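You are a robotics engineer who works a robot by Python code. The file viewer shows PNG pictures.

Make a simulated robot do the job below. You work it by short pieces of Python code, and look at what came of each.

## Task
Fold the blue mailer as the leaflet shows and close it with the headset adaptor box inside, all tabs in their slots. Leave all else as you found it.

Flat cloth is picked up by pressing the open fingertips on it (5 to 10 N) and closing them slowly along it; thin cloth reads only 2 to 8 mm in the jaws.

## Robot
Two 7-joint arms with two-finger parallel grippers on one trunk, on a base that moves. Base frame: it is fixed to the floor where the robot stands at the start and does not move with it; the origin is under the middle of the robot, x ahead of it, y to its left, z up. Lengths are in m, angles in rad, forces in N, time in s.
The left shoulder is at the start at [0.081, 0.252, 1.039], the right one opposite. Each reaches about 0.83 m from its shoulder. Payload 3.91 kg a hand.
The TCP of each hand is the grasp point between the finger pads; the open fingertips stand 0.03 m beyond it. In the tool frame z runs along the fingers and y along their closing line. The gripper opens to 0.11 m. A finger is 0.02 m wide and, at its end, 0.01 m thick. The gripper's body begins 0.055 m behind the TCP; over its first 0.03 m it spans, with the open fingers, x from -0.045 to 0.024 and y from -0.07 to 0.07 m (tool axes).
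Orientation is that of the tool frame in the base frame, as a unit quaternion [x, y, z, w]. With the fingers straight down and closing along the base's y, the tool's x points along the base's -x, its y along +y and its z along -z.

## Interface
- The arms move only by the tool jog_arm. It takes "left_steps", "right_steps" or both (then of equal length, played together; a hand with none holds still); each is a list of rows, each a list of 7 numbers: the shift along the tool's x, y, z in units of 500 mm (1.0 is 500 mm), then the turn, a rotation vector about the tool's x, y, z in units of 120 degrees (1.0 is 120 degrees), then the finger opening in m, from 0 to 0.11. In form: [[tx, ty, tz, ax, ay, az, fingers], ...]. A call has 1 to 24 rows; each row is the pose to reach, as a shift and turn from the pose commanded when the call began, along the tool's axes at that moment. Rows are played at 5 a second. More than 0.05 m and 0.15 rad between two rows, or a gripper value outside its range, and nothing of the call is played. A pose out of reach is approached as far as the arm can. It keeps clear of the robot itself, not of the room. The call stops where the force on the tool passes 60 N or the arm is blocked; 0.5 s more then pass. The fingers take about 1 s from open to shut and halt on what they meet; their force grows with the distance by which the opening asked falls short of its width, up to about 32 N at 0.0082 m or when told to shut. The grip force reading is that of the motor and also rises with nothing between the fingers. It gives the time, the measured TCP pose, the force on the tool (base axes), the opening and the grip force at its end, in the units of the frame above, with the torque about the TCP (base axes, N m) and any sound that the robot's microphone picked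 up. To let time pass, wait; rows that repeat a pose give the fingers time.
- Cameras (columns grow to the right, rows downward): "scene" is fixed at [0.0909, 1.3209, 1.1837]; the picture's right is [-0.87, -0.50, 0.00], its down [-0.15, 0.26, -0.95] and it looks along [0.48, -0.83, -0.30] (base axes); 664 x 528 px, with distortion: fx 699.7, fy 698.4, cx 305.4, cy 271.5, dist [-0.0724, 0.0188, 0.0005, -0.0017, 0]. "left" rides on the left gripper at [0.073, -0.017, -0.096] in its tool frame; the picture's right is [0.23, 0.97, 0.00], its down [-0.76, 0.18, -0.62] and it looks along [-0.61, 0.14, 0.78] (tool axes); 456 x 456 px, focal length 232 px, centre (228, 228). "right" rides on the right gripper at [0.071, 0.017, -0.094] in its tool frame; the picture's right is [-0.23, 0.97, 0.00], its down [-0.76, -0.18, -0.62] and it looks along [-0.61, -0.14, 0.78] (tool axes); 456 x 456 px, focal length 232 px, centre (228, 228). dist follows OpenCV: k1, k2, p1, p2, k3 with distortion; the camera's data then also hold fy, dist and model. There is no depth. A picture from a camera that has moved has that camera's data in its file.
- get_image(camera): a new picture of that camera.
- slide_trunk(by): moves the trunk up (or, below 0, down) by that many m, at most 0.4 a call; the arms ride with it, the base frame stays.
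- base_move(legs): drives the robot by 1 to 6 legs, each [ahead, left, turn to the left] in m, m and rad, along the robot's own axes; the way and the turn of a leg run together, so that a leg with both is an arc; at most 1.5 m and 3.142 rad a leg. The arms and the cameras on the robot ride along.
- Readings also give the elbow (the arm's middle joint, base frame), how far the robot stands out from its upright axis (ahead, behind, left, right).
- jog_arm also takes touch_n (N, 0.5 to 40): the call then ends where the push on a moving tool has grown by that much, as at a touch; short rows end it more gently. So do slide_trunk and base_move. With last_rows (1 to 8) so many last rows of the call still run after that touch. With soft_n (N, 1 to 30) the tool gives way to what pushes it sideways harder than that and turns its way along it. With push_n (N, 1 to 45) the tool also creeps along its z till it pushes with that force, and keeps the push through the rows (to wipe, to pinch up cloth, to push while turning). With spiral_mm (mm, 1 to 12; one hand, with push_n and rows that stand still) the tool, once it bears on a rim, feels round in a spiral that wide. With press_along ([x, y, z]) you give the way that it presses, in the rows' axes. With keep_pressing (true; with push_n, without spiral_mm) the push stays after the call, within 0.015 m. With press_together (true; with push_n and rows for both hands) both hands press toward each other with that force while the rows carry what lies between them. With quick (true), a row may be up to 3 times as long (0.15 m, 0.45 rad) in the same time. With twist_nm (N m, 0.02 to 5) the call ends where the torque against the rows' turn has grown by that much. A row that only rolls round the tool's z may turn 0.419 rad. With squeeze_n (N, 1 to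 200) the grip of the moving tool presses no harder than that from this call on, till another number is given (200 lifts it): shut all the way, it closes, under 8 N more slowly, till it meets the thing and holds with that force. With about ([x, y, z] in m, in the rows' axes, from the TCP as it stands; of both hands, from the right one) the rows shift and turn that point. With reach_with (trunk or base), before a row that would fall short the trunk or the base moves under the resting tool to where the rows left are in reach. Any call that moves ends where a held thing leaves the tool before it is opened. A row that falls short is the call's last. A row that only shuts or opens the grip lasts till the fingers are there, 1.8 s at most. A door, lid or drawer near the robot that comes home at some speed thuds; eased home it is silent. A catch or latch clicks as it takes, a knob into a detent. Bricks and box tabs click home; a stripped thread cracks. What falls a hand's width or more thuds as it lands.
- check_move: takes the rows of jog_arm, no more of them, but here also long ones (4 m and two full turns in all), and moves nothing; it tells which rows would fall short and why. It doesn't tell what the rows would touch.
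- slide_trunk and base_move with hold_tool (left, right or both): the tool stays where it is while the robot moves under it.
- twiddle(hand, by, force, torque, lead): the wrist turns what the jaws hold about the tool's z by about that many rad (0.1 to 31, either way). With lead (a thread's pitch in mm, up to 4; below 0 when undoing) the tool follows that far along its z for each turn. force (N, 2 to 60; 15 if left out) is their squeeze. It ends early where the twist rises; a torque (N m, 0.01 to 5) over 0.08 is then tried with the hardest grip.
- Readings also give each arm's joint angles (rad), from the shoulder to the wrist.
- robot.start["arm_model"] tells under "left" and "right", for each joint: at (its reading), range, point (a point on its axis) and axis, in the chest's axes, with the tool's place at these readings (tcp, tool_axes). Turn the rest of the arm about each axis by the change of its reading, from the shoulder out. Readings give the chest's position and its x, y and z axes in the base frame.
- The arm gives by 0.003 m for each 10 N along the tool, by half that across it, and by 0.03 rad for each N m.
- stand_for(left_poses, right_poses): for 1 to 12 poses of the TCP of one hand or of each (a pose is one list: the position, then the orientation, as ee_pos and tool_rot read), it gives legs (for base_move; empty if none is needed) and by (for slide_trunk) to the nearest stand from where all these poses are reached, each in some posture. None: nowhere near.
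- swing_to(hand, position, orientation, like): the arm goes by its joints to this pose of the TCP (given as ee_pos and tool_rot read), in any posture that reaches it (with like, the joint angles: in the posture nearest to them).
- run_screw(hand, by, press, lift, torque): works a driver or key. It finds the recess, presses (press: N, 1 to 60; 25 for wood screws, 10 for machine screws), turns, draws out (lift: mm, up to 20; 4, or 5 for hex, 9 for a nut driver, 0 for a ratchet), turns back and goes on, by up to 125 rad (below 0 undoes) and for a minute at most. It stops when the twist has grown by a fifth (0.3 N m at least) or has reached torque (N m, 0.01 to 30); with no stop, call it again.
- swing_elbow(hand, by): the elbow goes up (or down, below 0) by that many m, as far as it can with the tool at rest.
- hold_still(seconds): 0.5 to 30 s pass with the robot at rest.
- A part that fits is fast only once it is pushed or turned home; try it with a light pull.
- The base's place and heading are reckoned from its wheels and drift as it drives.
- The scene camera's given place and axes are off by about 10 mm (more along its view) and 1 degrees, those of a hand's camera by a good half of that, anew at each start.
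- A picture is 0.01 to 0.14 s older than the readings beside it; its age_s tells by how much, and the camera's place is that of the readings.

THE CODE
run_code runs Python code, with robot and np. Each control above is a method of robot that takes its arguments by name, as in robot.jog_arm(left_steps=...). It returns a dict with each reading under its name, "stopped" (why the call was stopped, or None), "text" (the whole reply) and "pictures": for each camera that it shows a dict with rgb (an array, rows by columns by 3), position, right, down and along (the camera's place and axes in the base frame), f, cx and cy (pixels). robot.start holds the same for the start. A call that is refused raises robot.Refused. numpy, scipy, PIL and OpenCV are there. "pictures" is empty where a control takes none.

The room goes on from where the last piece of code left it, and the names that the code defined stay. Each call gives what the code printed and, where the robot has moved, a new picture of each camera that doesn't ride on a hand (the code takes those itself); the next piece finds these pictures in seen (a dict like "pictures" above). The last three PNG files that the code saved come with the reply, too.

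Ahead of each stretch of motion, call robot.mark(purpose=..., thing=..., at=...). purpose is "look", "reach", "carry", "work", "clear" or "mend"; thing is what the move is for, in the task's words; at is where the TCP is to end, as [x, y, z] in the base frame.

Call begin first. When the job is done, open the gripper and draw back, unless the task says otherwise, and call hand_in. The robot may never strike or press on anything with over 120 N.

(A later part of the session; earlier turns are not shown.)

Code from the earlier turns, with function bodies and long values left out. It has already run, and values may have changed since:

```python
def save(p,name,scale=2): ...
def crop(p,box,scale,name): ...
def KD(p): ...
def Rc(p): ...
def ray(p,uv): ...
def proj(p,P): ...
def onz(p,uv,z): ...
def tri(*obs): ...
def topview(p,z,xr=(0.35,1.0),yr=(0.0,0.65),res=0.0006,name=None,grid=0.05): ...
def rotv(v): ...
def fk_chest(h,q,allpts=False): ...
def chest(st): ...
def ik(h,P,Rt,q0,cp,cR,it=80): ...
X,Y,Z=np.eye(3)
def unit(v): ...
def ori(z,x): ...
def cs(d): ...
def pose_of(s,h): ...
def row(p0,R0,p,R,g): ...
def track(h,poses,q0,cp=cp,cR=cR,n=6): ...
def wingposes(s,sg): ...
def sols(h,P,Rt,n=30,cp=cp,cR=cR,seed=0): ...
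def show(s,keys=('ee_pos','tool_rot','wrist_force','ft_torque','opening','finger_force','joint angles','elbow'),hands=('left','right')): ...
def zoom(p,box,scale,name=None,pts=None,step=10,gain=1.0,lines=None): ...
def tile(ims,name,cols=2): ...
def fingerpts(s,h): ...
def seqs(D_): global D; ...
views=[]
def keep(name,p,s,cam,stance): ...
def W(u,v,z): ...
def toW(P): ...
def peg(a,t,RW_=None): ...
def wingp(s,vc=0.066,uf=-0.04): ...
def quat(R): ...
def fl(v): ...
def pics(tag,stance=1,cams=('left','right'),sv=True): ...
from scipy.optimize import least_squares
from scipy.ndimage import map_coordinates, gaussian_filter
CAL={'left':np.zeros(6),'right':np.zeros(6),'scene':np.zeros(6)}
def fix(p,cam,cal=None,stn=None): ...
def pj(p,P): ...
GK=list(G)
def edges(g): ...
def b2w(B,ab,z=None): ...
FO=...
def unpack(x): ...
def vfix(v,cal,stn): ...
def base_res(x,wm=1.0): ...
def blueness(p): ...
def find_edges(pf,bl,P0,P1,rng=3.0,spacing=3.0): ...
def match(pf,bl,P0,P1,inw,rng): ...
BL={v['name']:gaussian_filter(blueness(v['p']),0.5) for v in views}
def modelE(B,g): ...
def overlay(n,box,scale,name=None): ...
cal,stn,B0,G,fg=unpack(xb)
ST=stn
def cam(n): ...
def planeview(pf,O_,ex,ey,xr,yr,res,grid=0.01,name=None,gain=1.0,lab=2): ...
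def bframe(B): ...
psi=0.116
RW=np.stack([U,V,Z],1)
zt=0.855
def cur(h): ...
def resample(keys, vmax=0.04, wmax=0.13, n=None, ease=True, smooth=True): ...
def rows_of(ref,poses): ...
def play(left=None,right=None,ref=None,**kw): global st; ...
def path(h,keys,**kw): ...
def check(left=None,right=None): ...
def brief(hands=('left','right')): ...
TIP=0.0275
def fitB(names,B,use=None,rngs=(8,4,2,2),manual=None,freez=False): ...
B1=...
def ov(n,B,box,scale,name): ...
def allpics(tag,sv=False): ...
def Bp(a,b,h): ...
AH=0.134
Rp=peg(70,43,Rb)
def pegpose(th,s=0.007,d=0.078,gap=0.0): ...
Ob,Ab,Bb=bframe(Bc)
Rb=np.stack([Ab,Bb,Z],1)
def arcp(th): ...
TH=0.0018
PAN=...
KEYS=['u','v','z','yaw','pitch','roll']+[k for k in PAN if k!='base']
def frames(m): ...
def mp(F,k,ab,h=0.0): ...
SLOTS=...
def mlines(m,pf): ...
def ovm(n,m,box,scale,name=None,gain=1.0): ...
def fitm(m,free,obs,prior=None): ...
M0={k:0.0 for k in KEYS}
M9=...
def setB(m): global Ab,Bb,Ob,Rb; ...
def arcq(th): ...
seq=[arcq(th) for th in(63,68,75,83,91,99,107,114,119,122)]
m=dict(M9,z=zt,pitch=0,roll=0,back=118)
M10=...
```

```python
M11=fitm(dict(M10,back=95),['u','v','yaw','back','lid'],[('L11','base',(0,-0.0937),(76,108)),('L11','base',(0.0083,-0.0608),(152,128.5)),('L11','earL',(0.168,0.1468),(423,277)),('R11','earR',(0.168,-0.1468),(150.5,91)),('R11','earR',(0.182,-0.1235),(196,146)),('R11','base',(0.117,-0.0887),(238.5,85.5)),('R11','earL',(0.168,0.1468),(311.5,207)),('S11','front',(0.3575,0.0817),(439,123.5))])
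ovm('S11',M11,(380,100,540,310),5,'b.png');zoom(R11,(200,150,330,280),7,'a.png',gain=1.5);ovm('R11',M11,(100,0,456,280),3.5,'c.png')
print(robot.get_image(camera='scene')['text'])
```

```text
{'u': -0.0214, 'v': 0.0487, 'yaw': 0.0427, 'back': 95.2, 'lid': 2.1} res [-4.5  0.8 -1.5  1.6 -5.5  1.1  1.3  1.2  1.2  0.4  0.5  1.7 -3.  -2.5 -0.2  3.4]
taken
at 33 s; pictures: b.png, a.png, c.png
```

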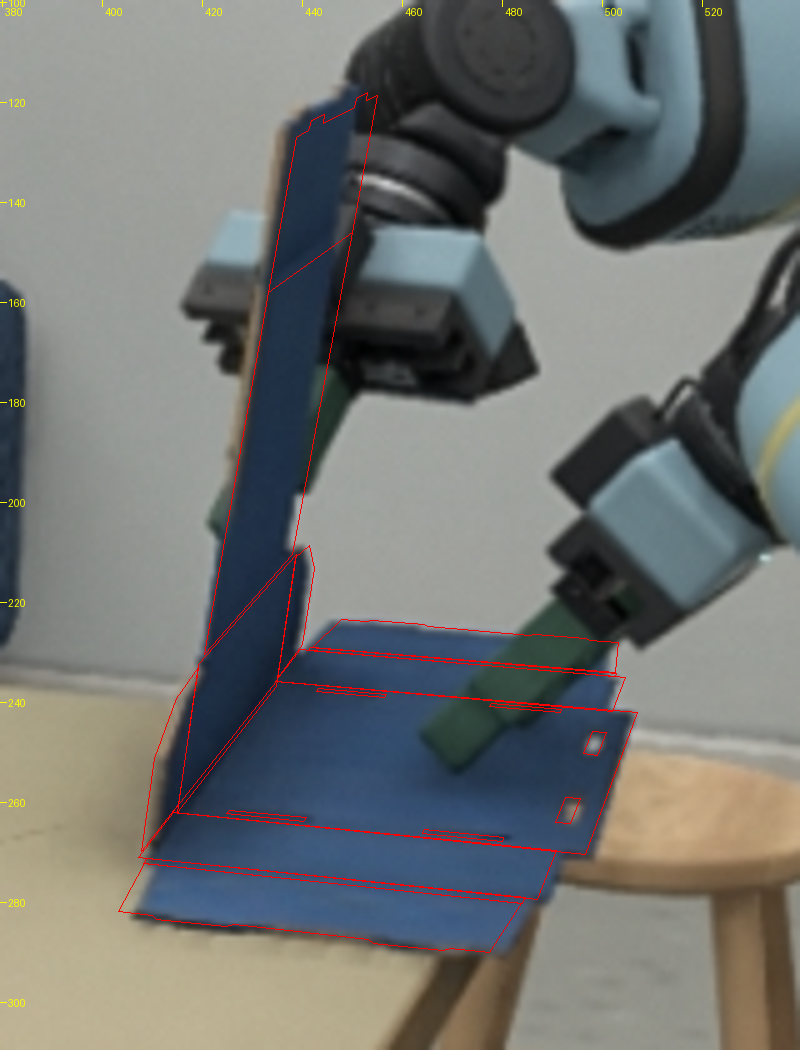

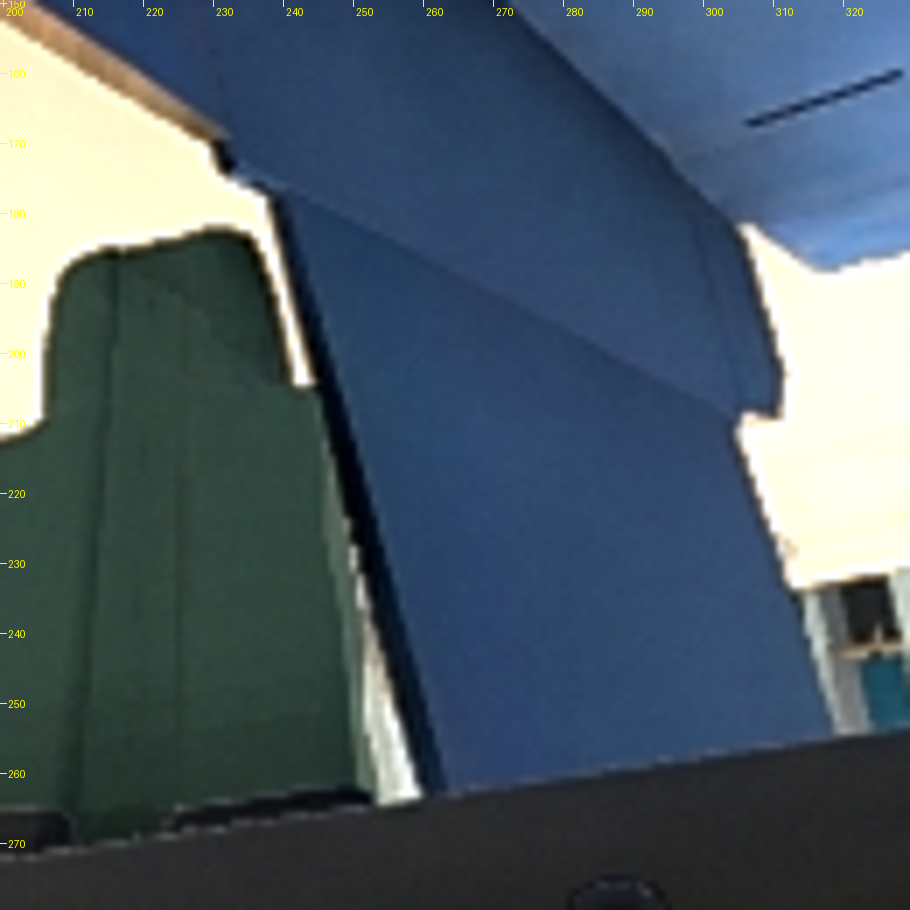

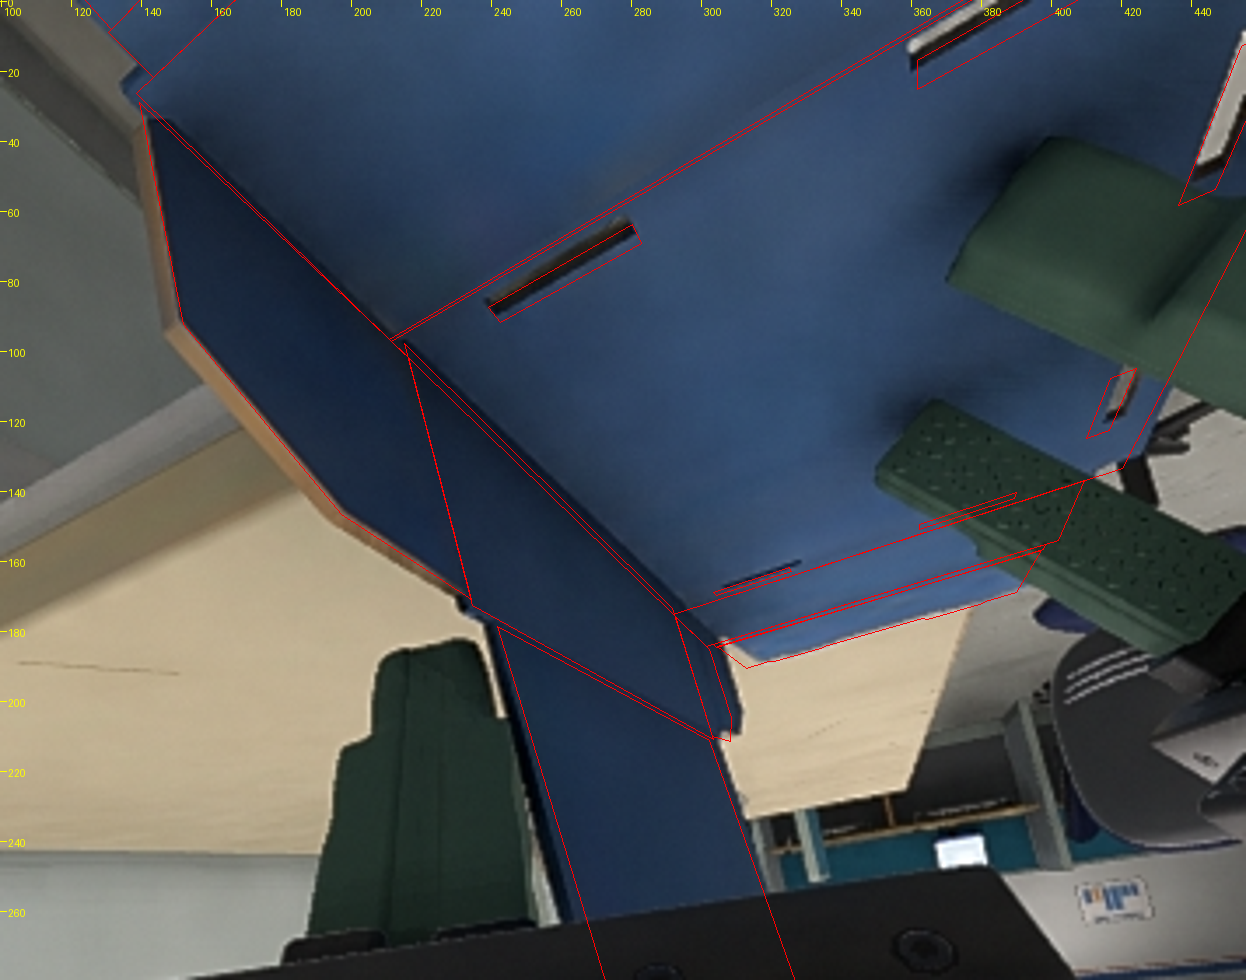

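```python
st=robot.hold_still(seconds=1.0);print(st['text'])
```

```text
time_s: 34.4
left_ee_pos: [0.4077, 0.1446, 0.8817]
left_tool_rot: [0.022, 0.937, -0.008, 0.348]
left_wrist_force: [-3.3, 3.1, 16.8]
left_mean force: [-3.35, 3.15, 17.5]
left_still pressing with: 17
left_ft_torque: [0.24, -0.14, 0.08]
left_opening: 0.06
left_finger_force: 0.4
left_joint angles: [1.19, 0.173, -1.265, 1.773, 0.195, -1.55, 1.168]
left_elbow: [0.1801, 0.4355, 0.9697]
right_ee_pos: [0.5267, 0.0931, 0.9324]
right_tool_rot: [-0.584, 0.725, 0.231, 0.283]
right_wrist_force: [2.1, -1.2, 0.8]
right_mean force: [1.27, -0.79, 0.64]
right_ft_torque: [-0.01, 0.02, -0.02]
right_opening: 0.0001
right_finger_force: 23.5
right_joint angles: [1.445, 0.532, -1.115, 1.354, 1.552, -1.03, -0.653]
right_elbow: [0.2669, -0.2389, 1.0611]
trunk travel left (down, up): [-0.448, 0.066]
robot x, y, heading: [-0.0911, 0.1238, 0.104]
stands out: [0.656, 0.28, 0.341, 0.477]
chest position: [-0.0603, 0.1292, 1.197]
chest axes: [[0.9292, 0.0954, -0.357], [-0.1022, 0.9948, -0.0002], [0.3551, 0.0367, 0.9341]]
at 34 s; pictures: scene
```

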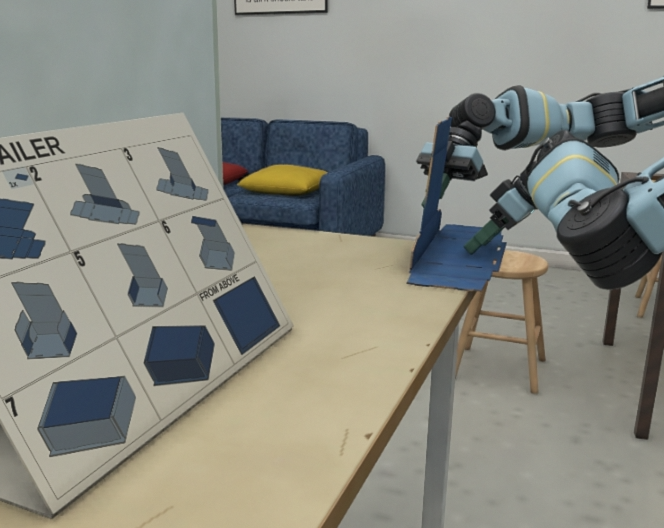

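```python
setB(dict(u=-0.0225,v=0.049,yaw=0.05))
def arcq(th): return (pegpose(th,s=0.016,d=0.071),Rp,0.0)
seq=[arcq(th) for th in(93,103,114,124,131,135,137)]
check(right=seq)
robot.mark(purpose='work',thing='blue mailer (back wall)',at=fl(arcq(137)[0]))
play(right=seq+[seq[-1]]*2);brief()
allpics('12',sv=True)
```

```text
every row is in reach
t 36.2 stopped None {'left_mean force': [-4.98, 3.39, 17.46], 'right_mean force': [5.77, -0.95, 1.38]}
  left W [0.0106 0.0295 0.8817] z [ 0.6427 -0.1054 -0.7588] F(W) [-4.0068  4.4939 18.1   ] T [0.26, -0.16, 0.07] open 0.06 grip 0.1 q [ 1.19  0.17 -1.27  1.78  0.19 -1.55  1.17]
  right W [ 0.0752 -0.0342  0.9271] z [ 0.2277  0.6416 -0.7325] F(W) [ 5.8256 -0.9809  0.8   ] T [0.01, -0.13, -0.1] open 0.0001 grip 23.9 q [ 1.38  0.64 -1.13  1.6   1.46 -0.98 -0.49]
at 36 s; pictures: scene, l.png, r.png
```

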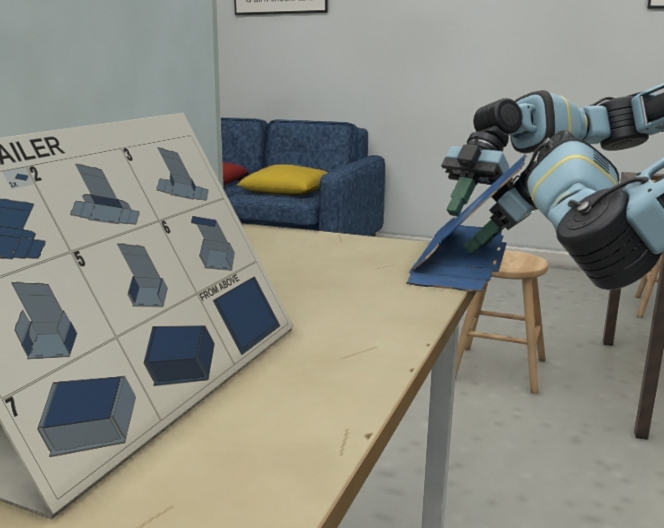

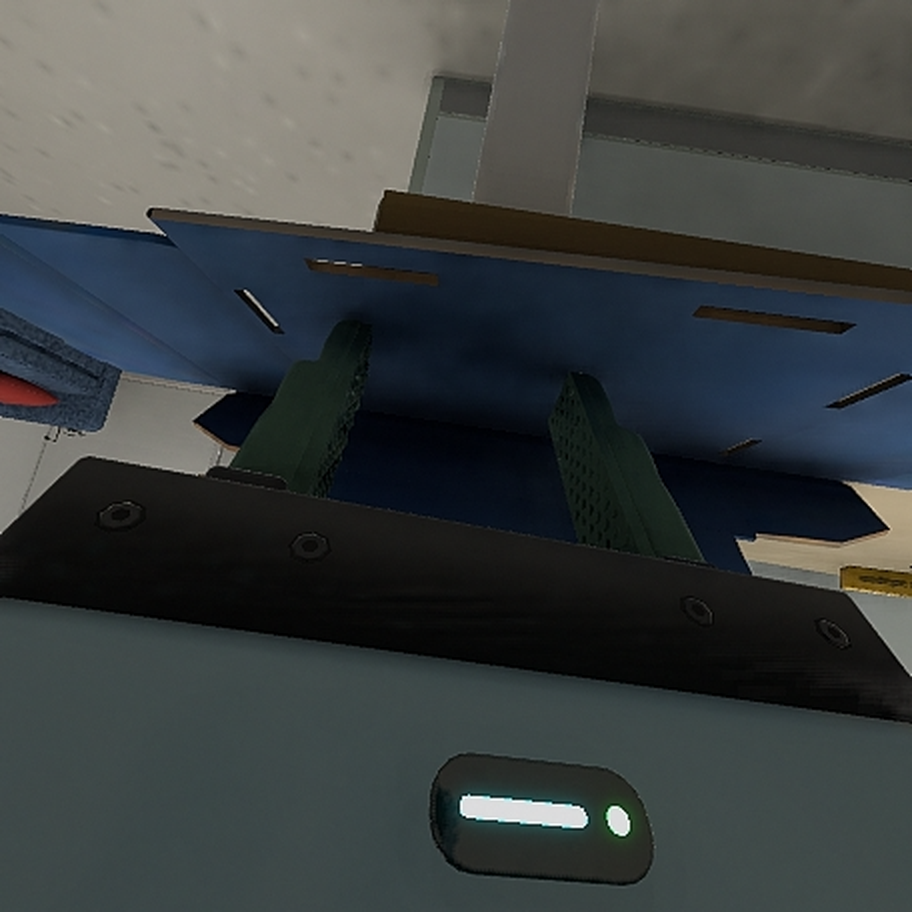

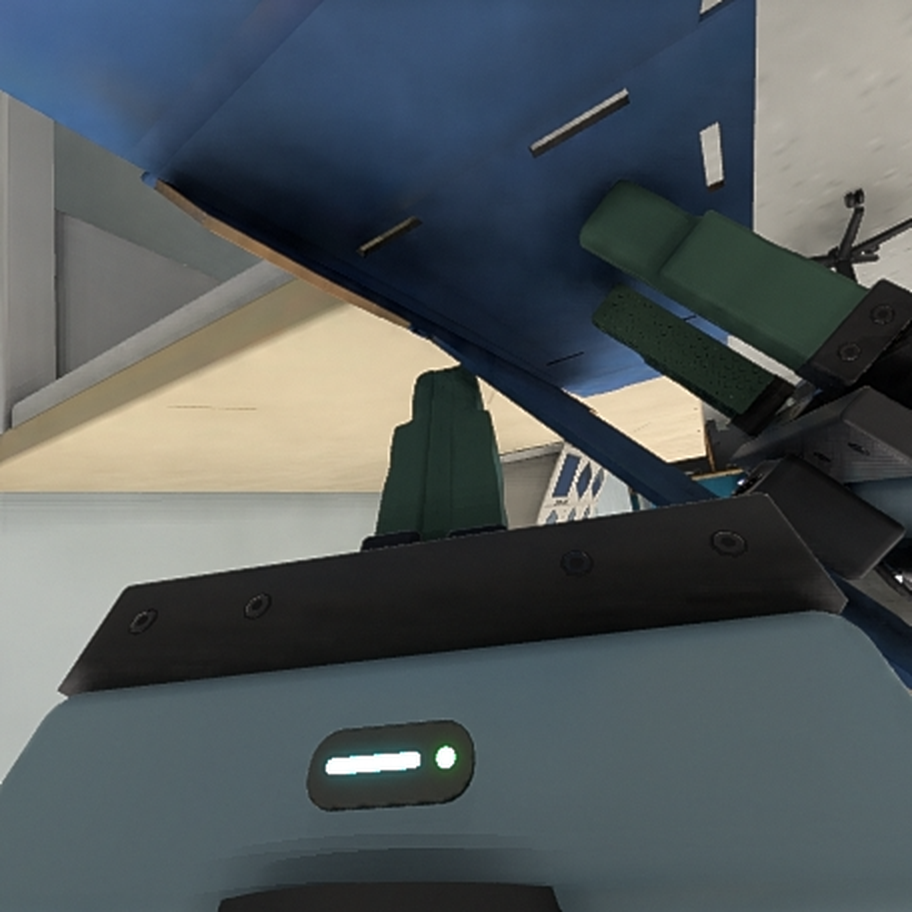

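```python
M12=fitm(dict(M10,back=133),['back','lid'],[('L12','earL',(0.168,0.1468),(444,264.5)),('L12','earR',(0.168,-0.1468),(96.5,211)),('R12','earR',(0.168,-0.1468),(105,108)),('S12','front',(0.3575,0.0817),(524,158))])
def earpose(s,phi,Rt,r=0.038,h=0.022,gap=0.0,ah=AH):
    c,s_=cs(phi);e=s*c*Bb-s_*Ab;n=c*Ab+s*s_*Bb;off=0.009*abs(c)+0.0064*s_+0.001+gap
    return Bp(ah,s*0.09,h)+r*e+off*n-TIP*Rt[:,2]
Re=peg(90,50,Rb)
p1=pegpose(80,s=0.008,d=0.071)
keys=[arcq(122),arcq(105),arcq(90),(p1,Rp,0),(earpose(-1,0,Re,gap=0.012,h=0.04,r=0.03),Re,0),(earpose(-1,0,Re,gap=0.008),Re,0)]
seq=path('right',keys,vmax=0.016,wmax=0.1)
check(right=seq+[(earpose(-1,f,Re),Re,0) for f in range(0,135,15)])
robot.mark(purpose='reach',thing='blue mailer (right ear)',at=fl(keys[-1][0]))
play(right=seq);brief()
allpics('13',sv=True)
```

```text
{'back': 135.4, 'lid': -3.7} res [-0.   0.6 -0.7 -0.1  0.9  0.2 -5.6  9.5]
every row is in reach
t 39.0 stopped None {}
  left W [0.0121 0.031  0.8816] z [ 0.644  -0.1067 -0.7575] F(W) [-1.0038  4.3454 13.9   ] T [0.22, -0.13, 0.05] open 0.0599 grip 0.1 q [ 1.19  0.17 -1.26  1.77  0.2  -1.55  1.17]
  right W [ 0.138  -0.0939  0.8926] z [-0.0405  0.7663 -0.6412] F(W) [-1.7513 -1.2054  0.5   ] T [0.02, 0.03, 0.01] open 0.0001 grip 24.3 q [ 1.44  0.4  -0.97  0.79  1.85 -1.37 -1.49]
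at 39 s; pictures: scene, l.png, r.png
```

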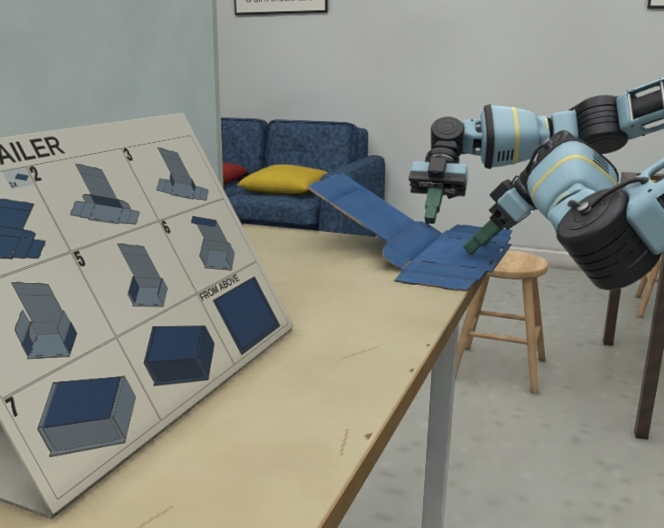

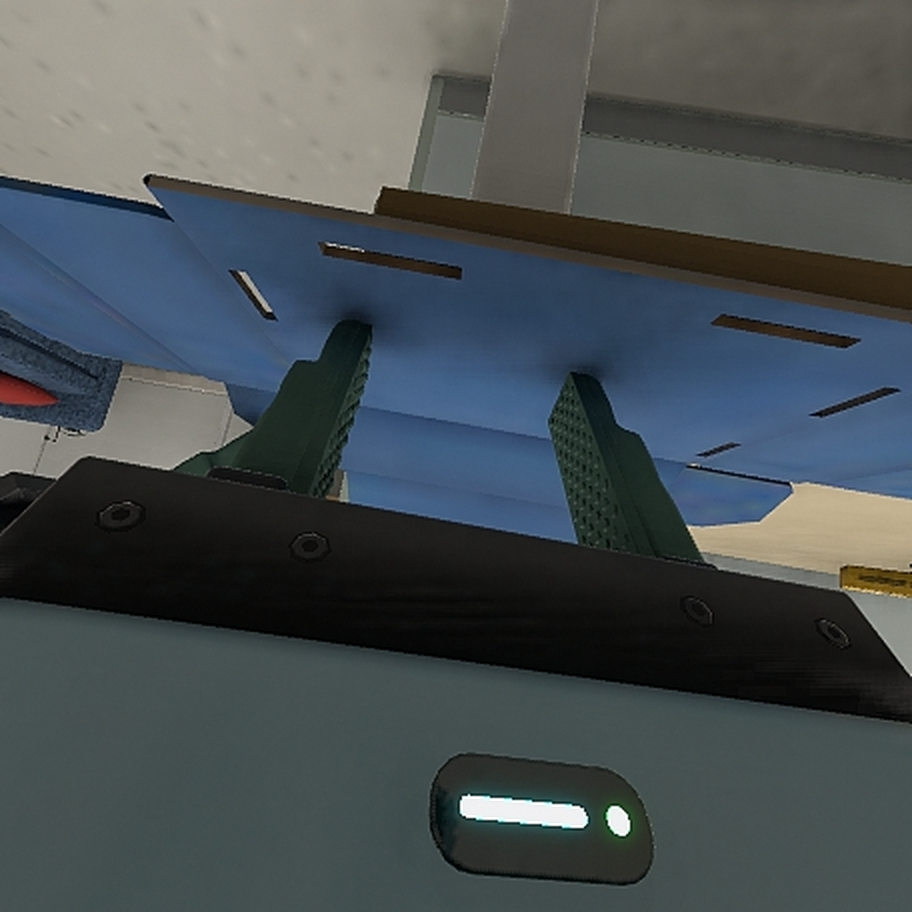

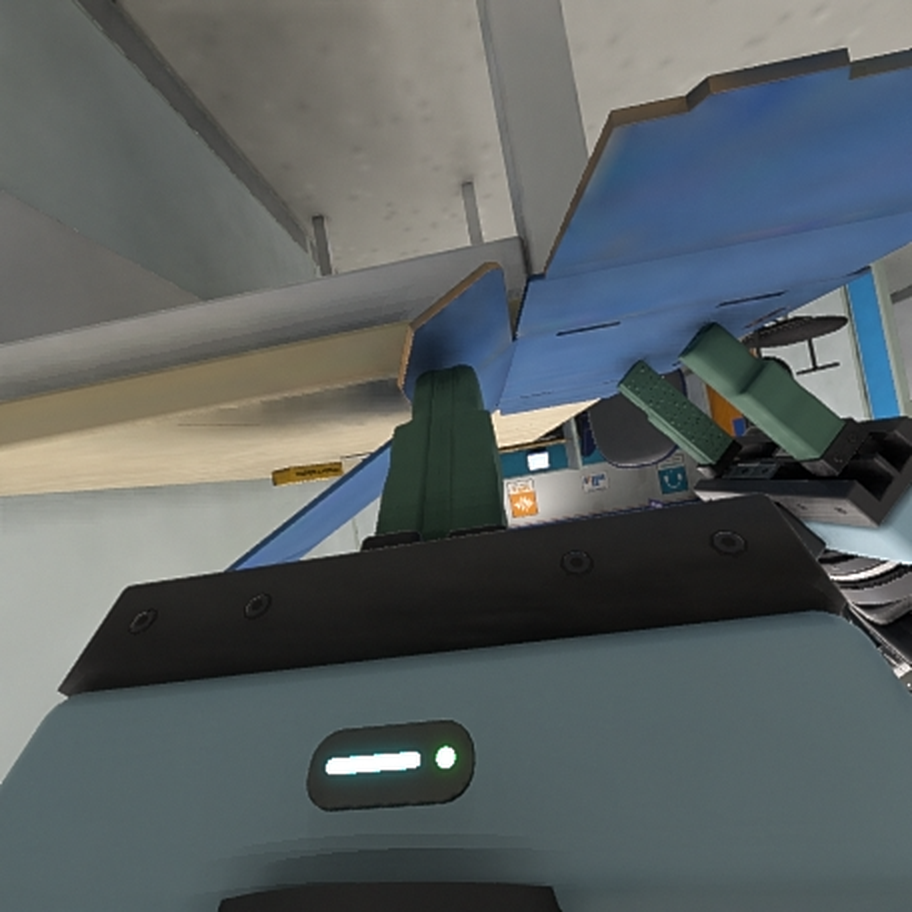

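```python
M13=fitm(dict(M10,back=35,lid=0,yaw=0.0),['u','v','yaw','back','lid','earR'],[('L13','base',(0,-0.0937),(74,91)),('L13','base',(0.0083,-0.0608),(159,120.5)),('L13','base',(0.0083,0.0608),(430,169.5)),('L13','earL',(0.168,0.1468),(380,260)),('R13','earR',(0.168,-0.1468),(207.5,166)),('R13','flapR',(0.1274,-0.2034),(306,63)),('R13','base',(0.134,-0.092),(257.5,170)),('S13','front',(0.3575,0.0817),(308,187)),('S13','front',(0.3575,-0.0817),(341,173))])
ovm('S13',M13,(290,120,540,310),5,'b.png');ovm('R13',M13,(100,0,456,290),3.5,'a.png');ovm('L13',M13,(0,70,456,290),3,'c.png');
```

```text
{'u': -0.0222, 'v': 0.0555, 'yaw': -0.0401, 'back': 26.3, 'lid': 3.1, 'earR': -11.7} res [-3.   2.9 -1.   1.4  1.1  1.1 -0.9 -0.7 -1.3  0.8  1.5 13.8  0.6  2.2 -1.  -0.1  1.6  0.2]
at 39 s; pictures: b.png, a.png, c.png
```

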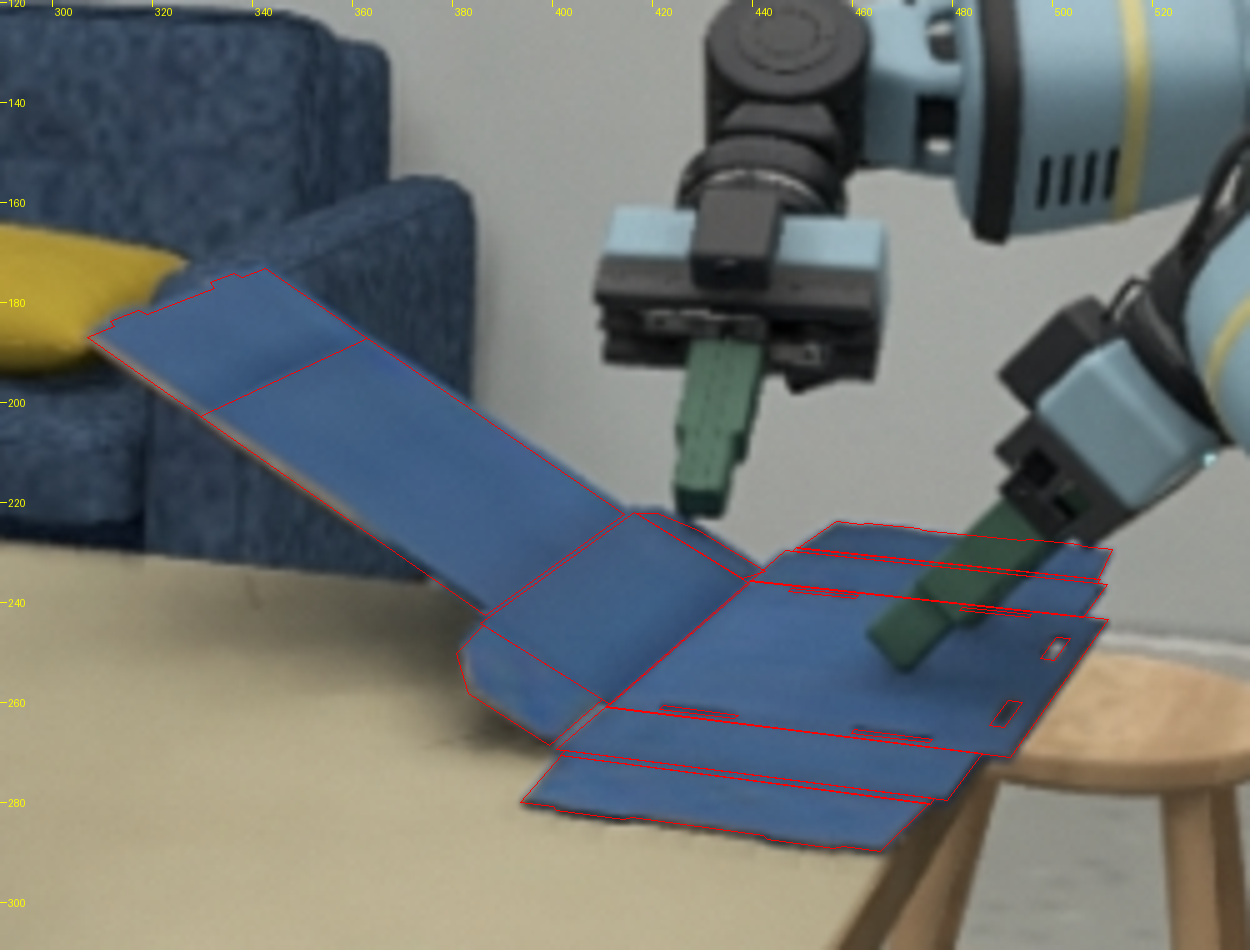

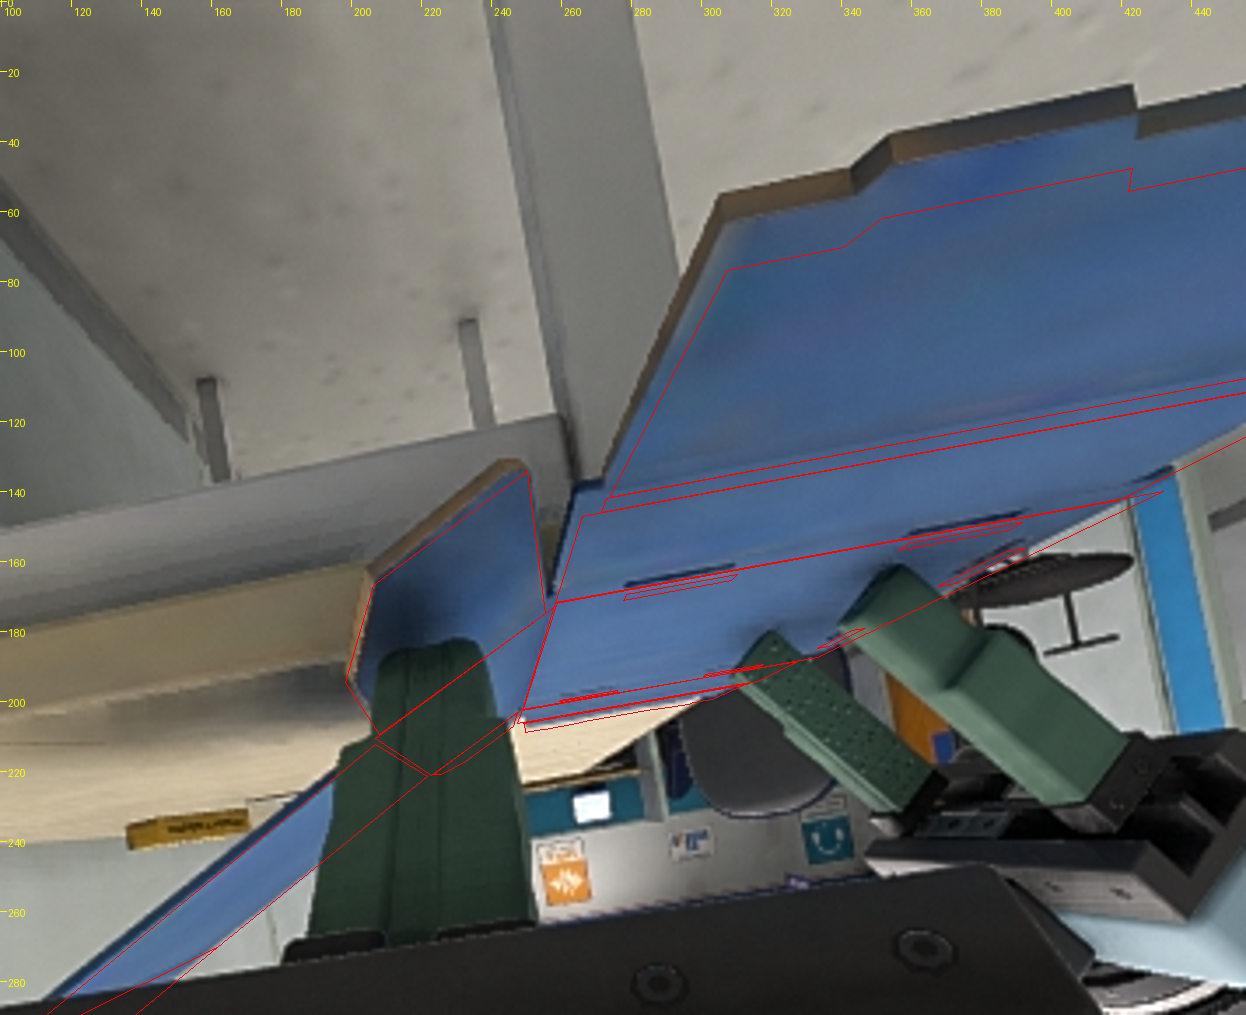

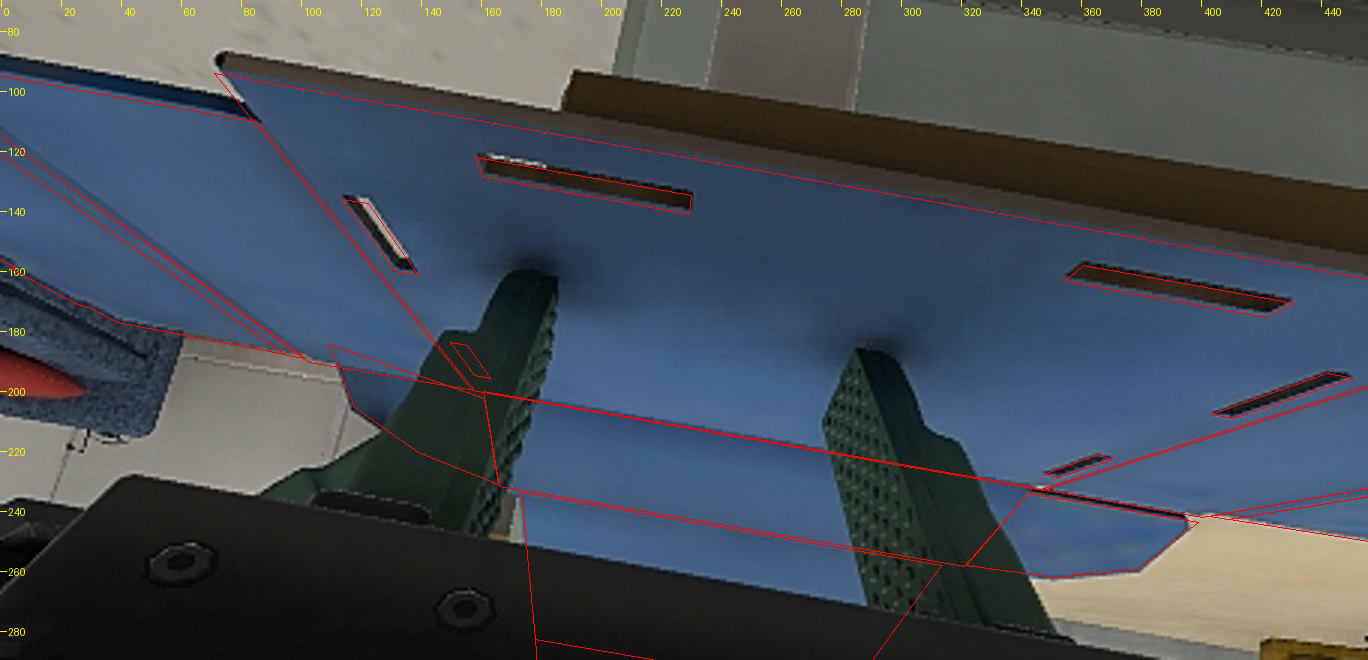

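```python
setB(M13)
p,R,g=cur('right')
keys=[(p+0.012*Z-0.008*Ab,R,0),(p+0.026*Z-0.012*Ab-0.012*Bb,R,0),(p+0.042*Z-0.004*Ab-0.036*Bb,R,0)]
robot.mark(purpose='mend',thing='blue mailer (back wall)',at=fl(keys[-1][0]))
play(right=path('right',keys,vmax=0.009));brief()
allpics('14',sv=True)
```

```text
t 41.2 stopped None {}
  left W [0.012  0.0305 0.8815] z [ 0.6454 -0.1069 -0.7563] F(W) [-0.0915  3.5343 17.3   ] T [0.27, -0.19, 0.04] open 0.0599 grip 0.0 q [ 1.19  0.17 -1.27  1.77  0.19 -1.55  1.17]
  right W [ 0.1308 -0.1276  0.9342] z [-0.0412  0.7676 -0.6396] F(W) [ 0.2517 -0.432   0.1   ] T [-0.01, 0.0, 0.05] open 0.0001 grip 24.6 q [ 1.47  0.51 -0.97  0.91  1.9  -1.42 -1.43]
at 41 s; pictures: scene, l.png, r.png
```

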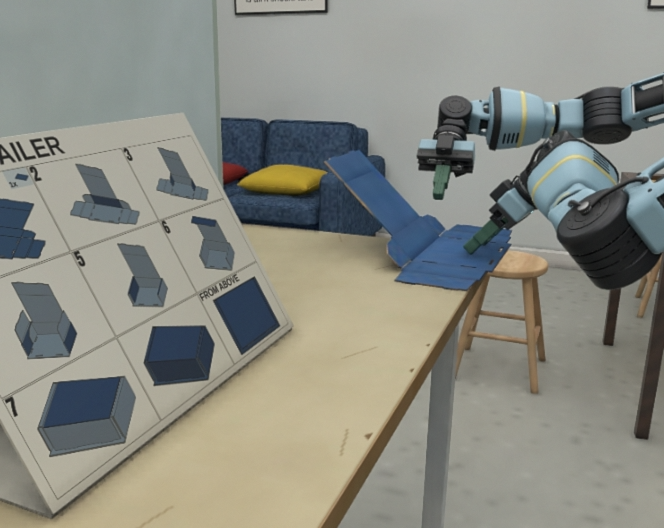

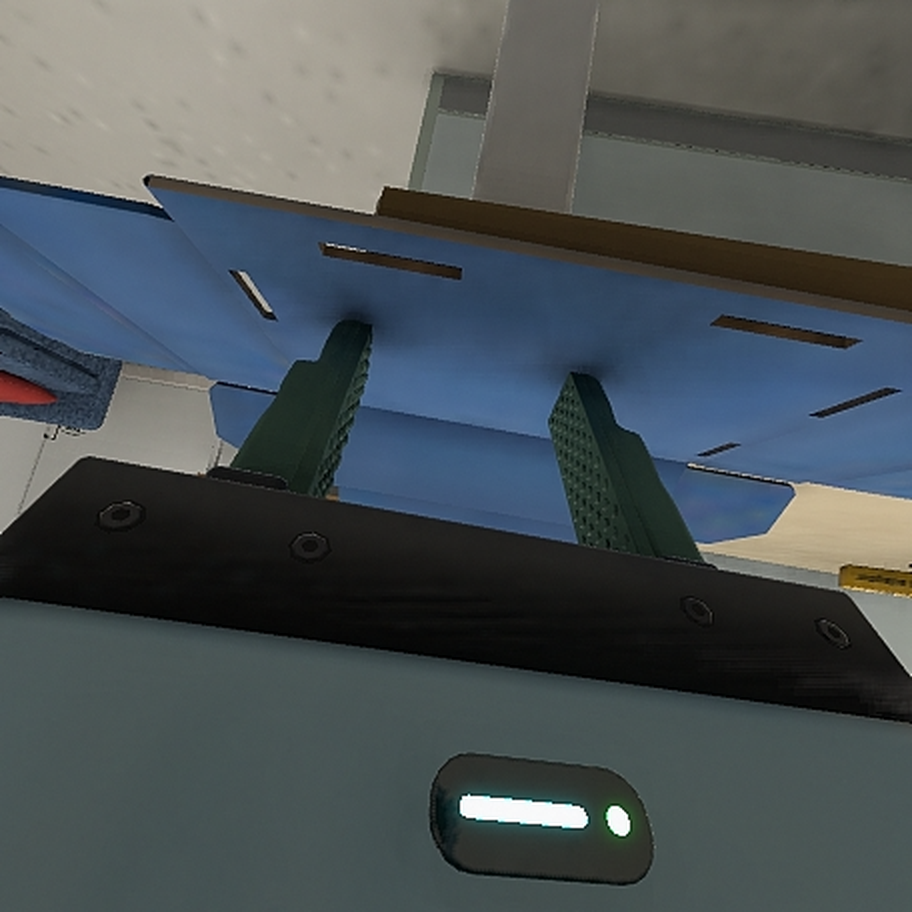

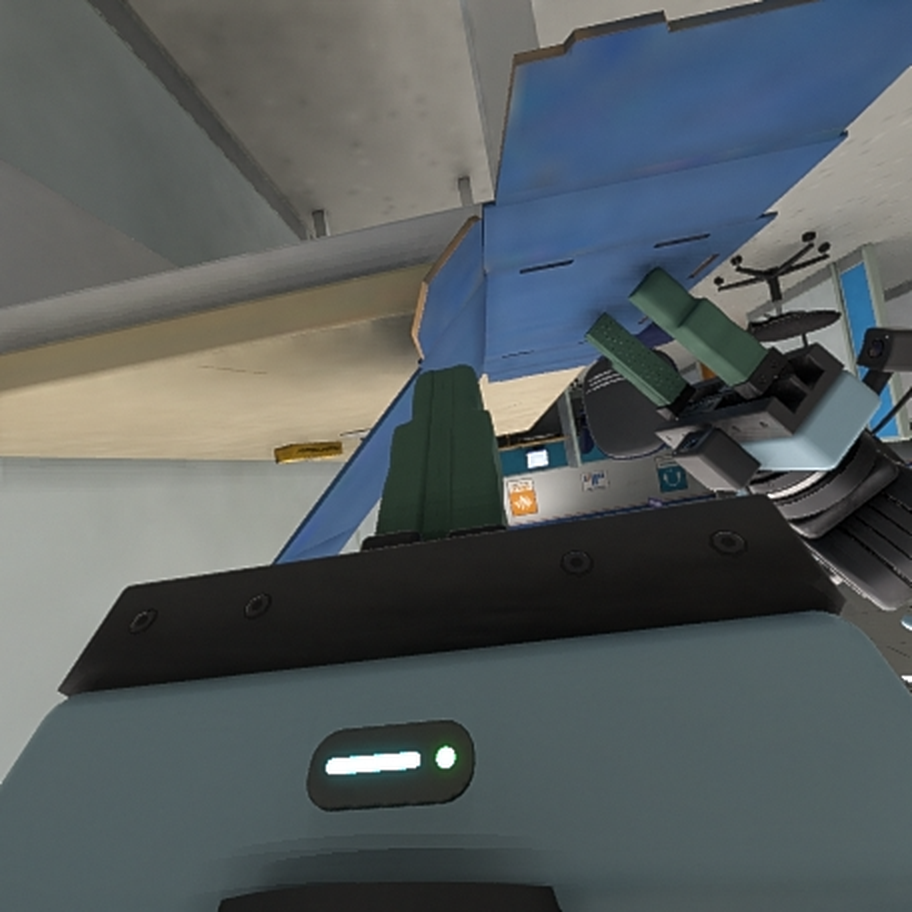

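```python
VD={v['name']:v for v in views}
groups={'0':(['L0','R0','L1','R1','S0','L2','R2','L3','R3','L4','R4'],B0),'5':(['L5','R5','S5'],B1),'6':(['L6','R6','S6'],np.array([*W(-0.023,0.059,0)[:2],psi+0.045,zt])),'7':(['L7','R7','S7'],np.array([*W(-0.0222,0.0495,0)[:2],psi+0.019,zt])),'8':(['L8','R8','S8'],np.array([*W(-0.0225,0.048,0)[:2],psi+0.024,zt]))}
for gk,(ns,_) in groups.items():
    for n in ns: BL[n]=gaussian_filter(blueness(VD[n]['p']),0.5)
GKs=list(groups)
def unp2(x):
    cal=dict(left=x[0:6],right=x[6:12],scene=x[12:18]);stn={0:x[18:21],1:np.zeros(3)};z=x[21];g=dict(zip(GK,x[22:22+len(GK)]));k=22+len(GK)
    fs=dict(left=x[k],right=x[k+1],scene=0);fg=x[k+2:k+4];Bs={gk:np.r_[x[k+4+3*i:k+7+3*i],z] for i,gk in enumerate(GKs)}
    return cal,stn,g,fs,fg,Bs
def vf2(v,cal,stn,fs):
    q=fix(v['p'],v['cam'],cal[v['cam']],stn[v['stance']]);q['f']=q['f']*(1+fs[v['cam']]);return q
x2=np.r_[CAL['left'],CAL['right'],CAL['scene'],ST[0],zt,[G[k] for k in GK],0,0,0.0275,0.0097,np.concatenate([groups[k][1][:3] for k in GKs])];x20=x2.copy()
for rng in(5,3,2,2):
    cal,stn,g,fs,fg,Bs=unp2(x2);M={}
    for gk,(ns,_) in groups.items():
        P0,P1,inw=modelE(Bs[gk],g)
        for n in ns:
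            mm=match(vf2(VD[n],cal,stn,fs),BL[n],P0,P1,inw,rng+(3 if n in('L5','L6','L7','L8') and rng>4 else 0))
            if len(mm)>5: M[n]=(gk,[np.array([a[j] for a in mm]) for j in range(4)])
    def full2(x,det=False):
        cal,stn,g,fs,fg,Bs=unp2(x);r=[];dd={}
        for c in cal: r+=list(cal[c][:3]/(0.012 if c=='scene' else 0.008))+list(cal[c][3:]/(0.018 if c=='scene' else 0.01))
        r+=list(stn[0]/np.array([0.004,0.004,0.005]))+list((x[22:22+len(GK)]-x20[22:22+len(GK)])/0.002)+[(fg[0]-0.028)/0.001,(fg[1]-0.01)/0.001,fs['left']/0.003,fs['right']/0.003,(x[21]-(0.8825-0.0064-0.766*fg[0]))/0.0007]
        for h,n in(('left','L0'),('right','R0')):
            p,R=pose_of(VD[n]['s'],h);pts=[p+R@np.array([xx,y,fg[0]]) for y in(-0.055,0.055) for xx in(fg[1],-fg[1])]
            q=fix(VD[n]['p'],h,cal[h]);q['f']*=1+fs[h];r+=list((pj(q,pts)-FO[h]).ravel()/1.0)
        ME={gk:modelE(Bs[gk],g) for gk in GKs}
        for n,(gk,(i,t,uv,nn)) in M.items():
            P0,P1,_=ME[gk];e=((pj(vf2(VD[n],cal,stn,fs),P0[i]+t[:,None]*(P1[i]-P0[i]))-uv)*nn).sum(1);dd[n]=(len(e),round(float(np.median(np.abs(e))),2))
            r+=list(np.sign(e)*np.sqrt(np.log1p((e/0.7)**2))*0.6*min(1,np.sqrt(100/len(e))))
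        return dd if det else np.array(r)
    x2=least_squares(full2,x2,x_scale=0.01,max_nfev=15).x
print(full2(x2,True));cal2,stn2,g2,fs2,fg2,Bs2=unp2(x2);print(cal2,stn2,fs2,fg2,x2[21]);print(CAL);print({k:round(float(v),4) for k,v in g2.items()});print({k:(toW([b[0],b[1],0])[:2],round(b[2]-psi,4)) for k,b in Bs2.items()})
```

```text
{'L0': (77, 0.24), 'R0': (184, 0.23), 'L1': (113, 0.28), 'R1': (166, 0.23), 'S0': (87, 0.25), 'L2': (48, 0.47), 'R2': (116, 0.24), 'L3': (317, 0.24), 'R3': (122, 0.23), 'L4': (412, 0.23), 'R4': (121, 0.24), 'L5': (320, 0.24), 'R5': (176, 0.25), 'S5': (82, 0.3), 'L6': (261, 0.23), 'R6': (195, 0.26), 'S6': (79, 0.25), 'L7': (259, 0.23), 'R7': (166, 0.26), 'S7': (72, 0.24), 'L8': (337, 0.25), 'R8': (112, 0.51), 'S8': (71, 0.42)}
{'left': array([ 0.0004,  0.0086, -0.0027,  0.0057, -0.0107, -0.0152]), 'right': array([ 0.0021,  0.0031, -0.0189, -0.0061,  0.0055, -0.0091]), 'scene': array([-0.0129, -0.0008, -0.0035,  0.0034,  0.0088,  0.0012])} {0: array([ 0.001 ,  0.0007, -0.002 ]), 1: array([0., 0., 0.])} {'left': np.float64(0.001442325235494525), 'right': np.float64(0.0037700223298081786), 'scene': 0} [0.026  0.0097] 0.8552620197989939
{'left': array([ 0.0004,  0.0074, -0.0016,  0.0052, -0.0108, -0.0162]), 'right': array([ 0.0021,  0.0018, -0.0168, -0.0072,  0.0056, -0.0089]), 'scene': array([-0.0081, -0.0002,  0.0007,  0.0039,  0.005 ,  0.0029])}
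{'w0': 0.0944, 'a1': 0.009, 'w1': 0.1422, 'a2': 0.0128, 'a3': 0.0167, 'w2': 0.2037, 'a4': 0.1279, 'a5': 0.1309, 'we': 0.1463, 'ae1': 0.1686, 'ae2': 0.1824, 'we2': 0.1229, 'al': 0.1845, 'wl': 0.0826, 'aend': 0.3594, 'sb0': 0.0844, 'sb1': 0.089, 's1': 0.0272, 's2': 0.0529, 's3': 0.0919, 's4': 0.1173, 'fa0': 0.0084, 'fa1': 0.0131, 'fb0': 0.0293, 'fb1': 0.061}
{'0': (array([0.0831, 0.1635]), np.float64(0.0153)), '5': (array([-0.0234,  0.071 ]), np.float64(0.1032)), '6': (array([-0.0233,  0.0576]), np.float64(0.0453)), '7': (array([-0.0222,  0.0481]), np.float64(0.0189)), '8': (array([-0.0234,  0.0494]), np.float64(0.0179))}
at 41 s; pictures: none, as the robot has not moved
```

```python
CAL.update({k:v.copy() for k,v in cal2.items()});ST=stn2;FS=fs2;G=g2;TIP=0.0265;zt=0.8553
def cam(n):
    v=[w for w in views if w['name']==n][-1];q=fix(v['p'],v['cam'],None,ST.get(v['stance'],np.zeros(3)));q['f']=q['f']*(1+FS[v['cam']]);return q
M14=fitm(dict(M13,z=zt,back=42,earR=0),['u','v','yaw','back','lid','earR','wallR'],[('L14','base',(0,-0.094),(74,91)),('L14','base',(0.0083,-0.061),(159,120.5)),('L14','base',(0.0083,0.061),(430,169.5)),('L14','earL',(0.168,0.1468),(382.5,266.5)),('R14','earR',(0.168,-0.1468),(214,142)),('R14','earR',(0.182,-0.1235),(209.5,169)),('R14','flapR',(0.1274,-0.2034),(257.5,32.5)),('R14','base',(0,-0.094),(388,107.5)),('S14','front',(0.3575,0.0817),(324.5,161)),('S14','front',(0.3575,-0.0817),(358,150.5))])
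ovm('R14',M14,(100,0,456,290),3.5,'a.png')
setB(M14)
pL,RL,_=cur('left');cL=pL+RL@np.array([0.01,0,TIP]);print('L contact',(cL-Ob)@Rb)
def tiltL(d): 
    dR=rotv(-RL[:,1]*np.radians(d));return (cL+dR@(pL-cL),dR@RL,0.06)
print(RW.T@tiltL(34)[1][:,2])
check(left=[tiltL(d) for d in(10,20,28,34)])
```

```text
{'u': -0.0226, 'v': 0.0541, 'yaw': -0.0356, 'back': 46.0, 'lid': -3.6, 'earR': -3.7, 'wallR': -1.7} res [-0.8  2.1  0.1  0.3 -0.1 -0.1  0.7  0.2  0.1  0.3 -0.2 -0.6  0.7 -0.1 -0.5  1.2  0.9  1.3  0.9  0.5]
L contact [ 0.0451 -0.0236 -0.0004]
[ 0.9526 -0.1559 -0.2612]
every row is in reach
at 41 s; pictures: scene, a.png
```

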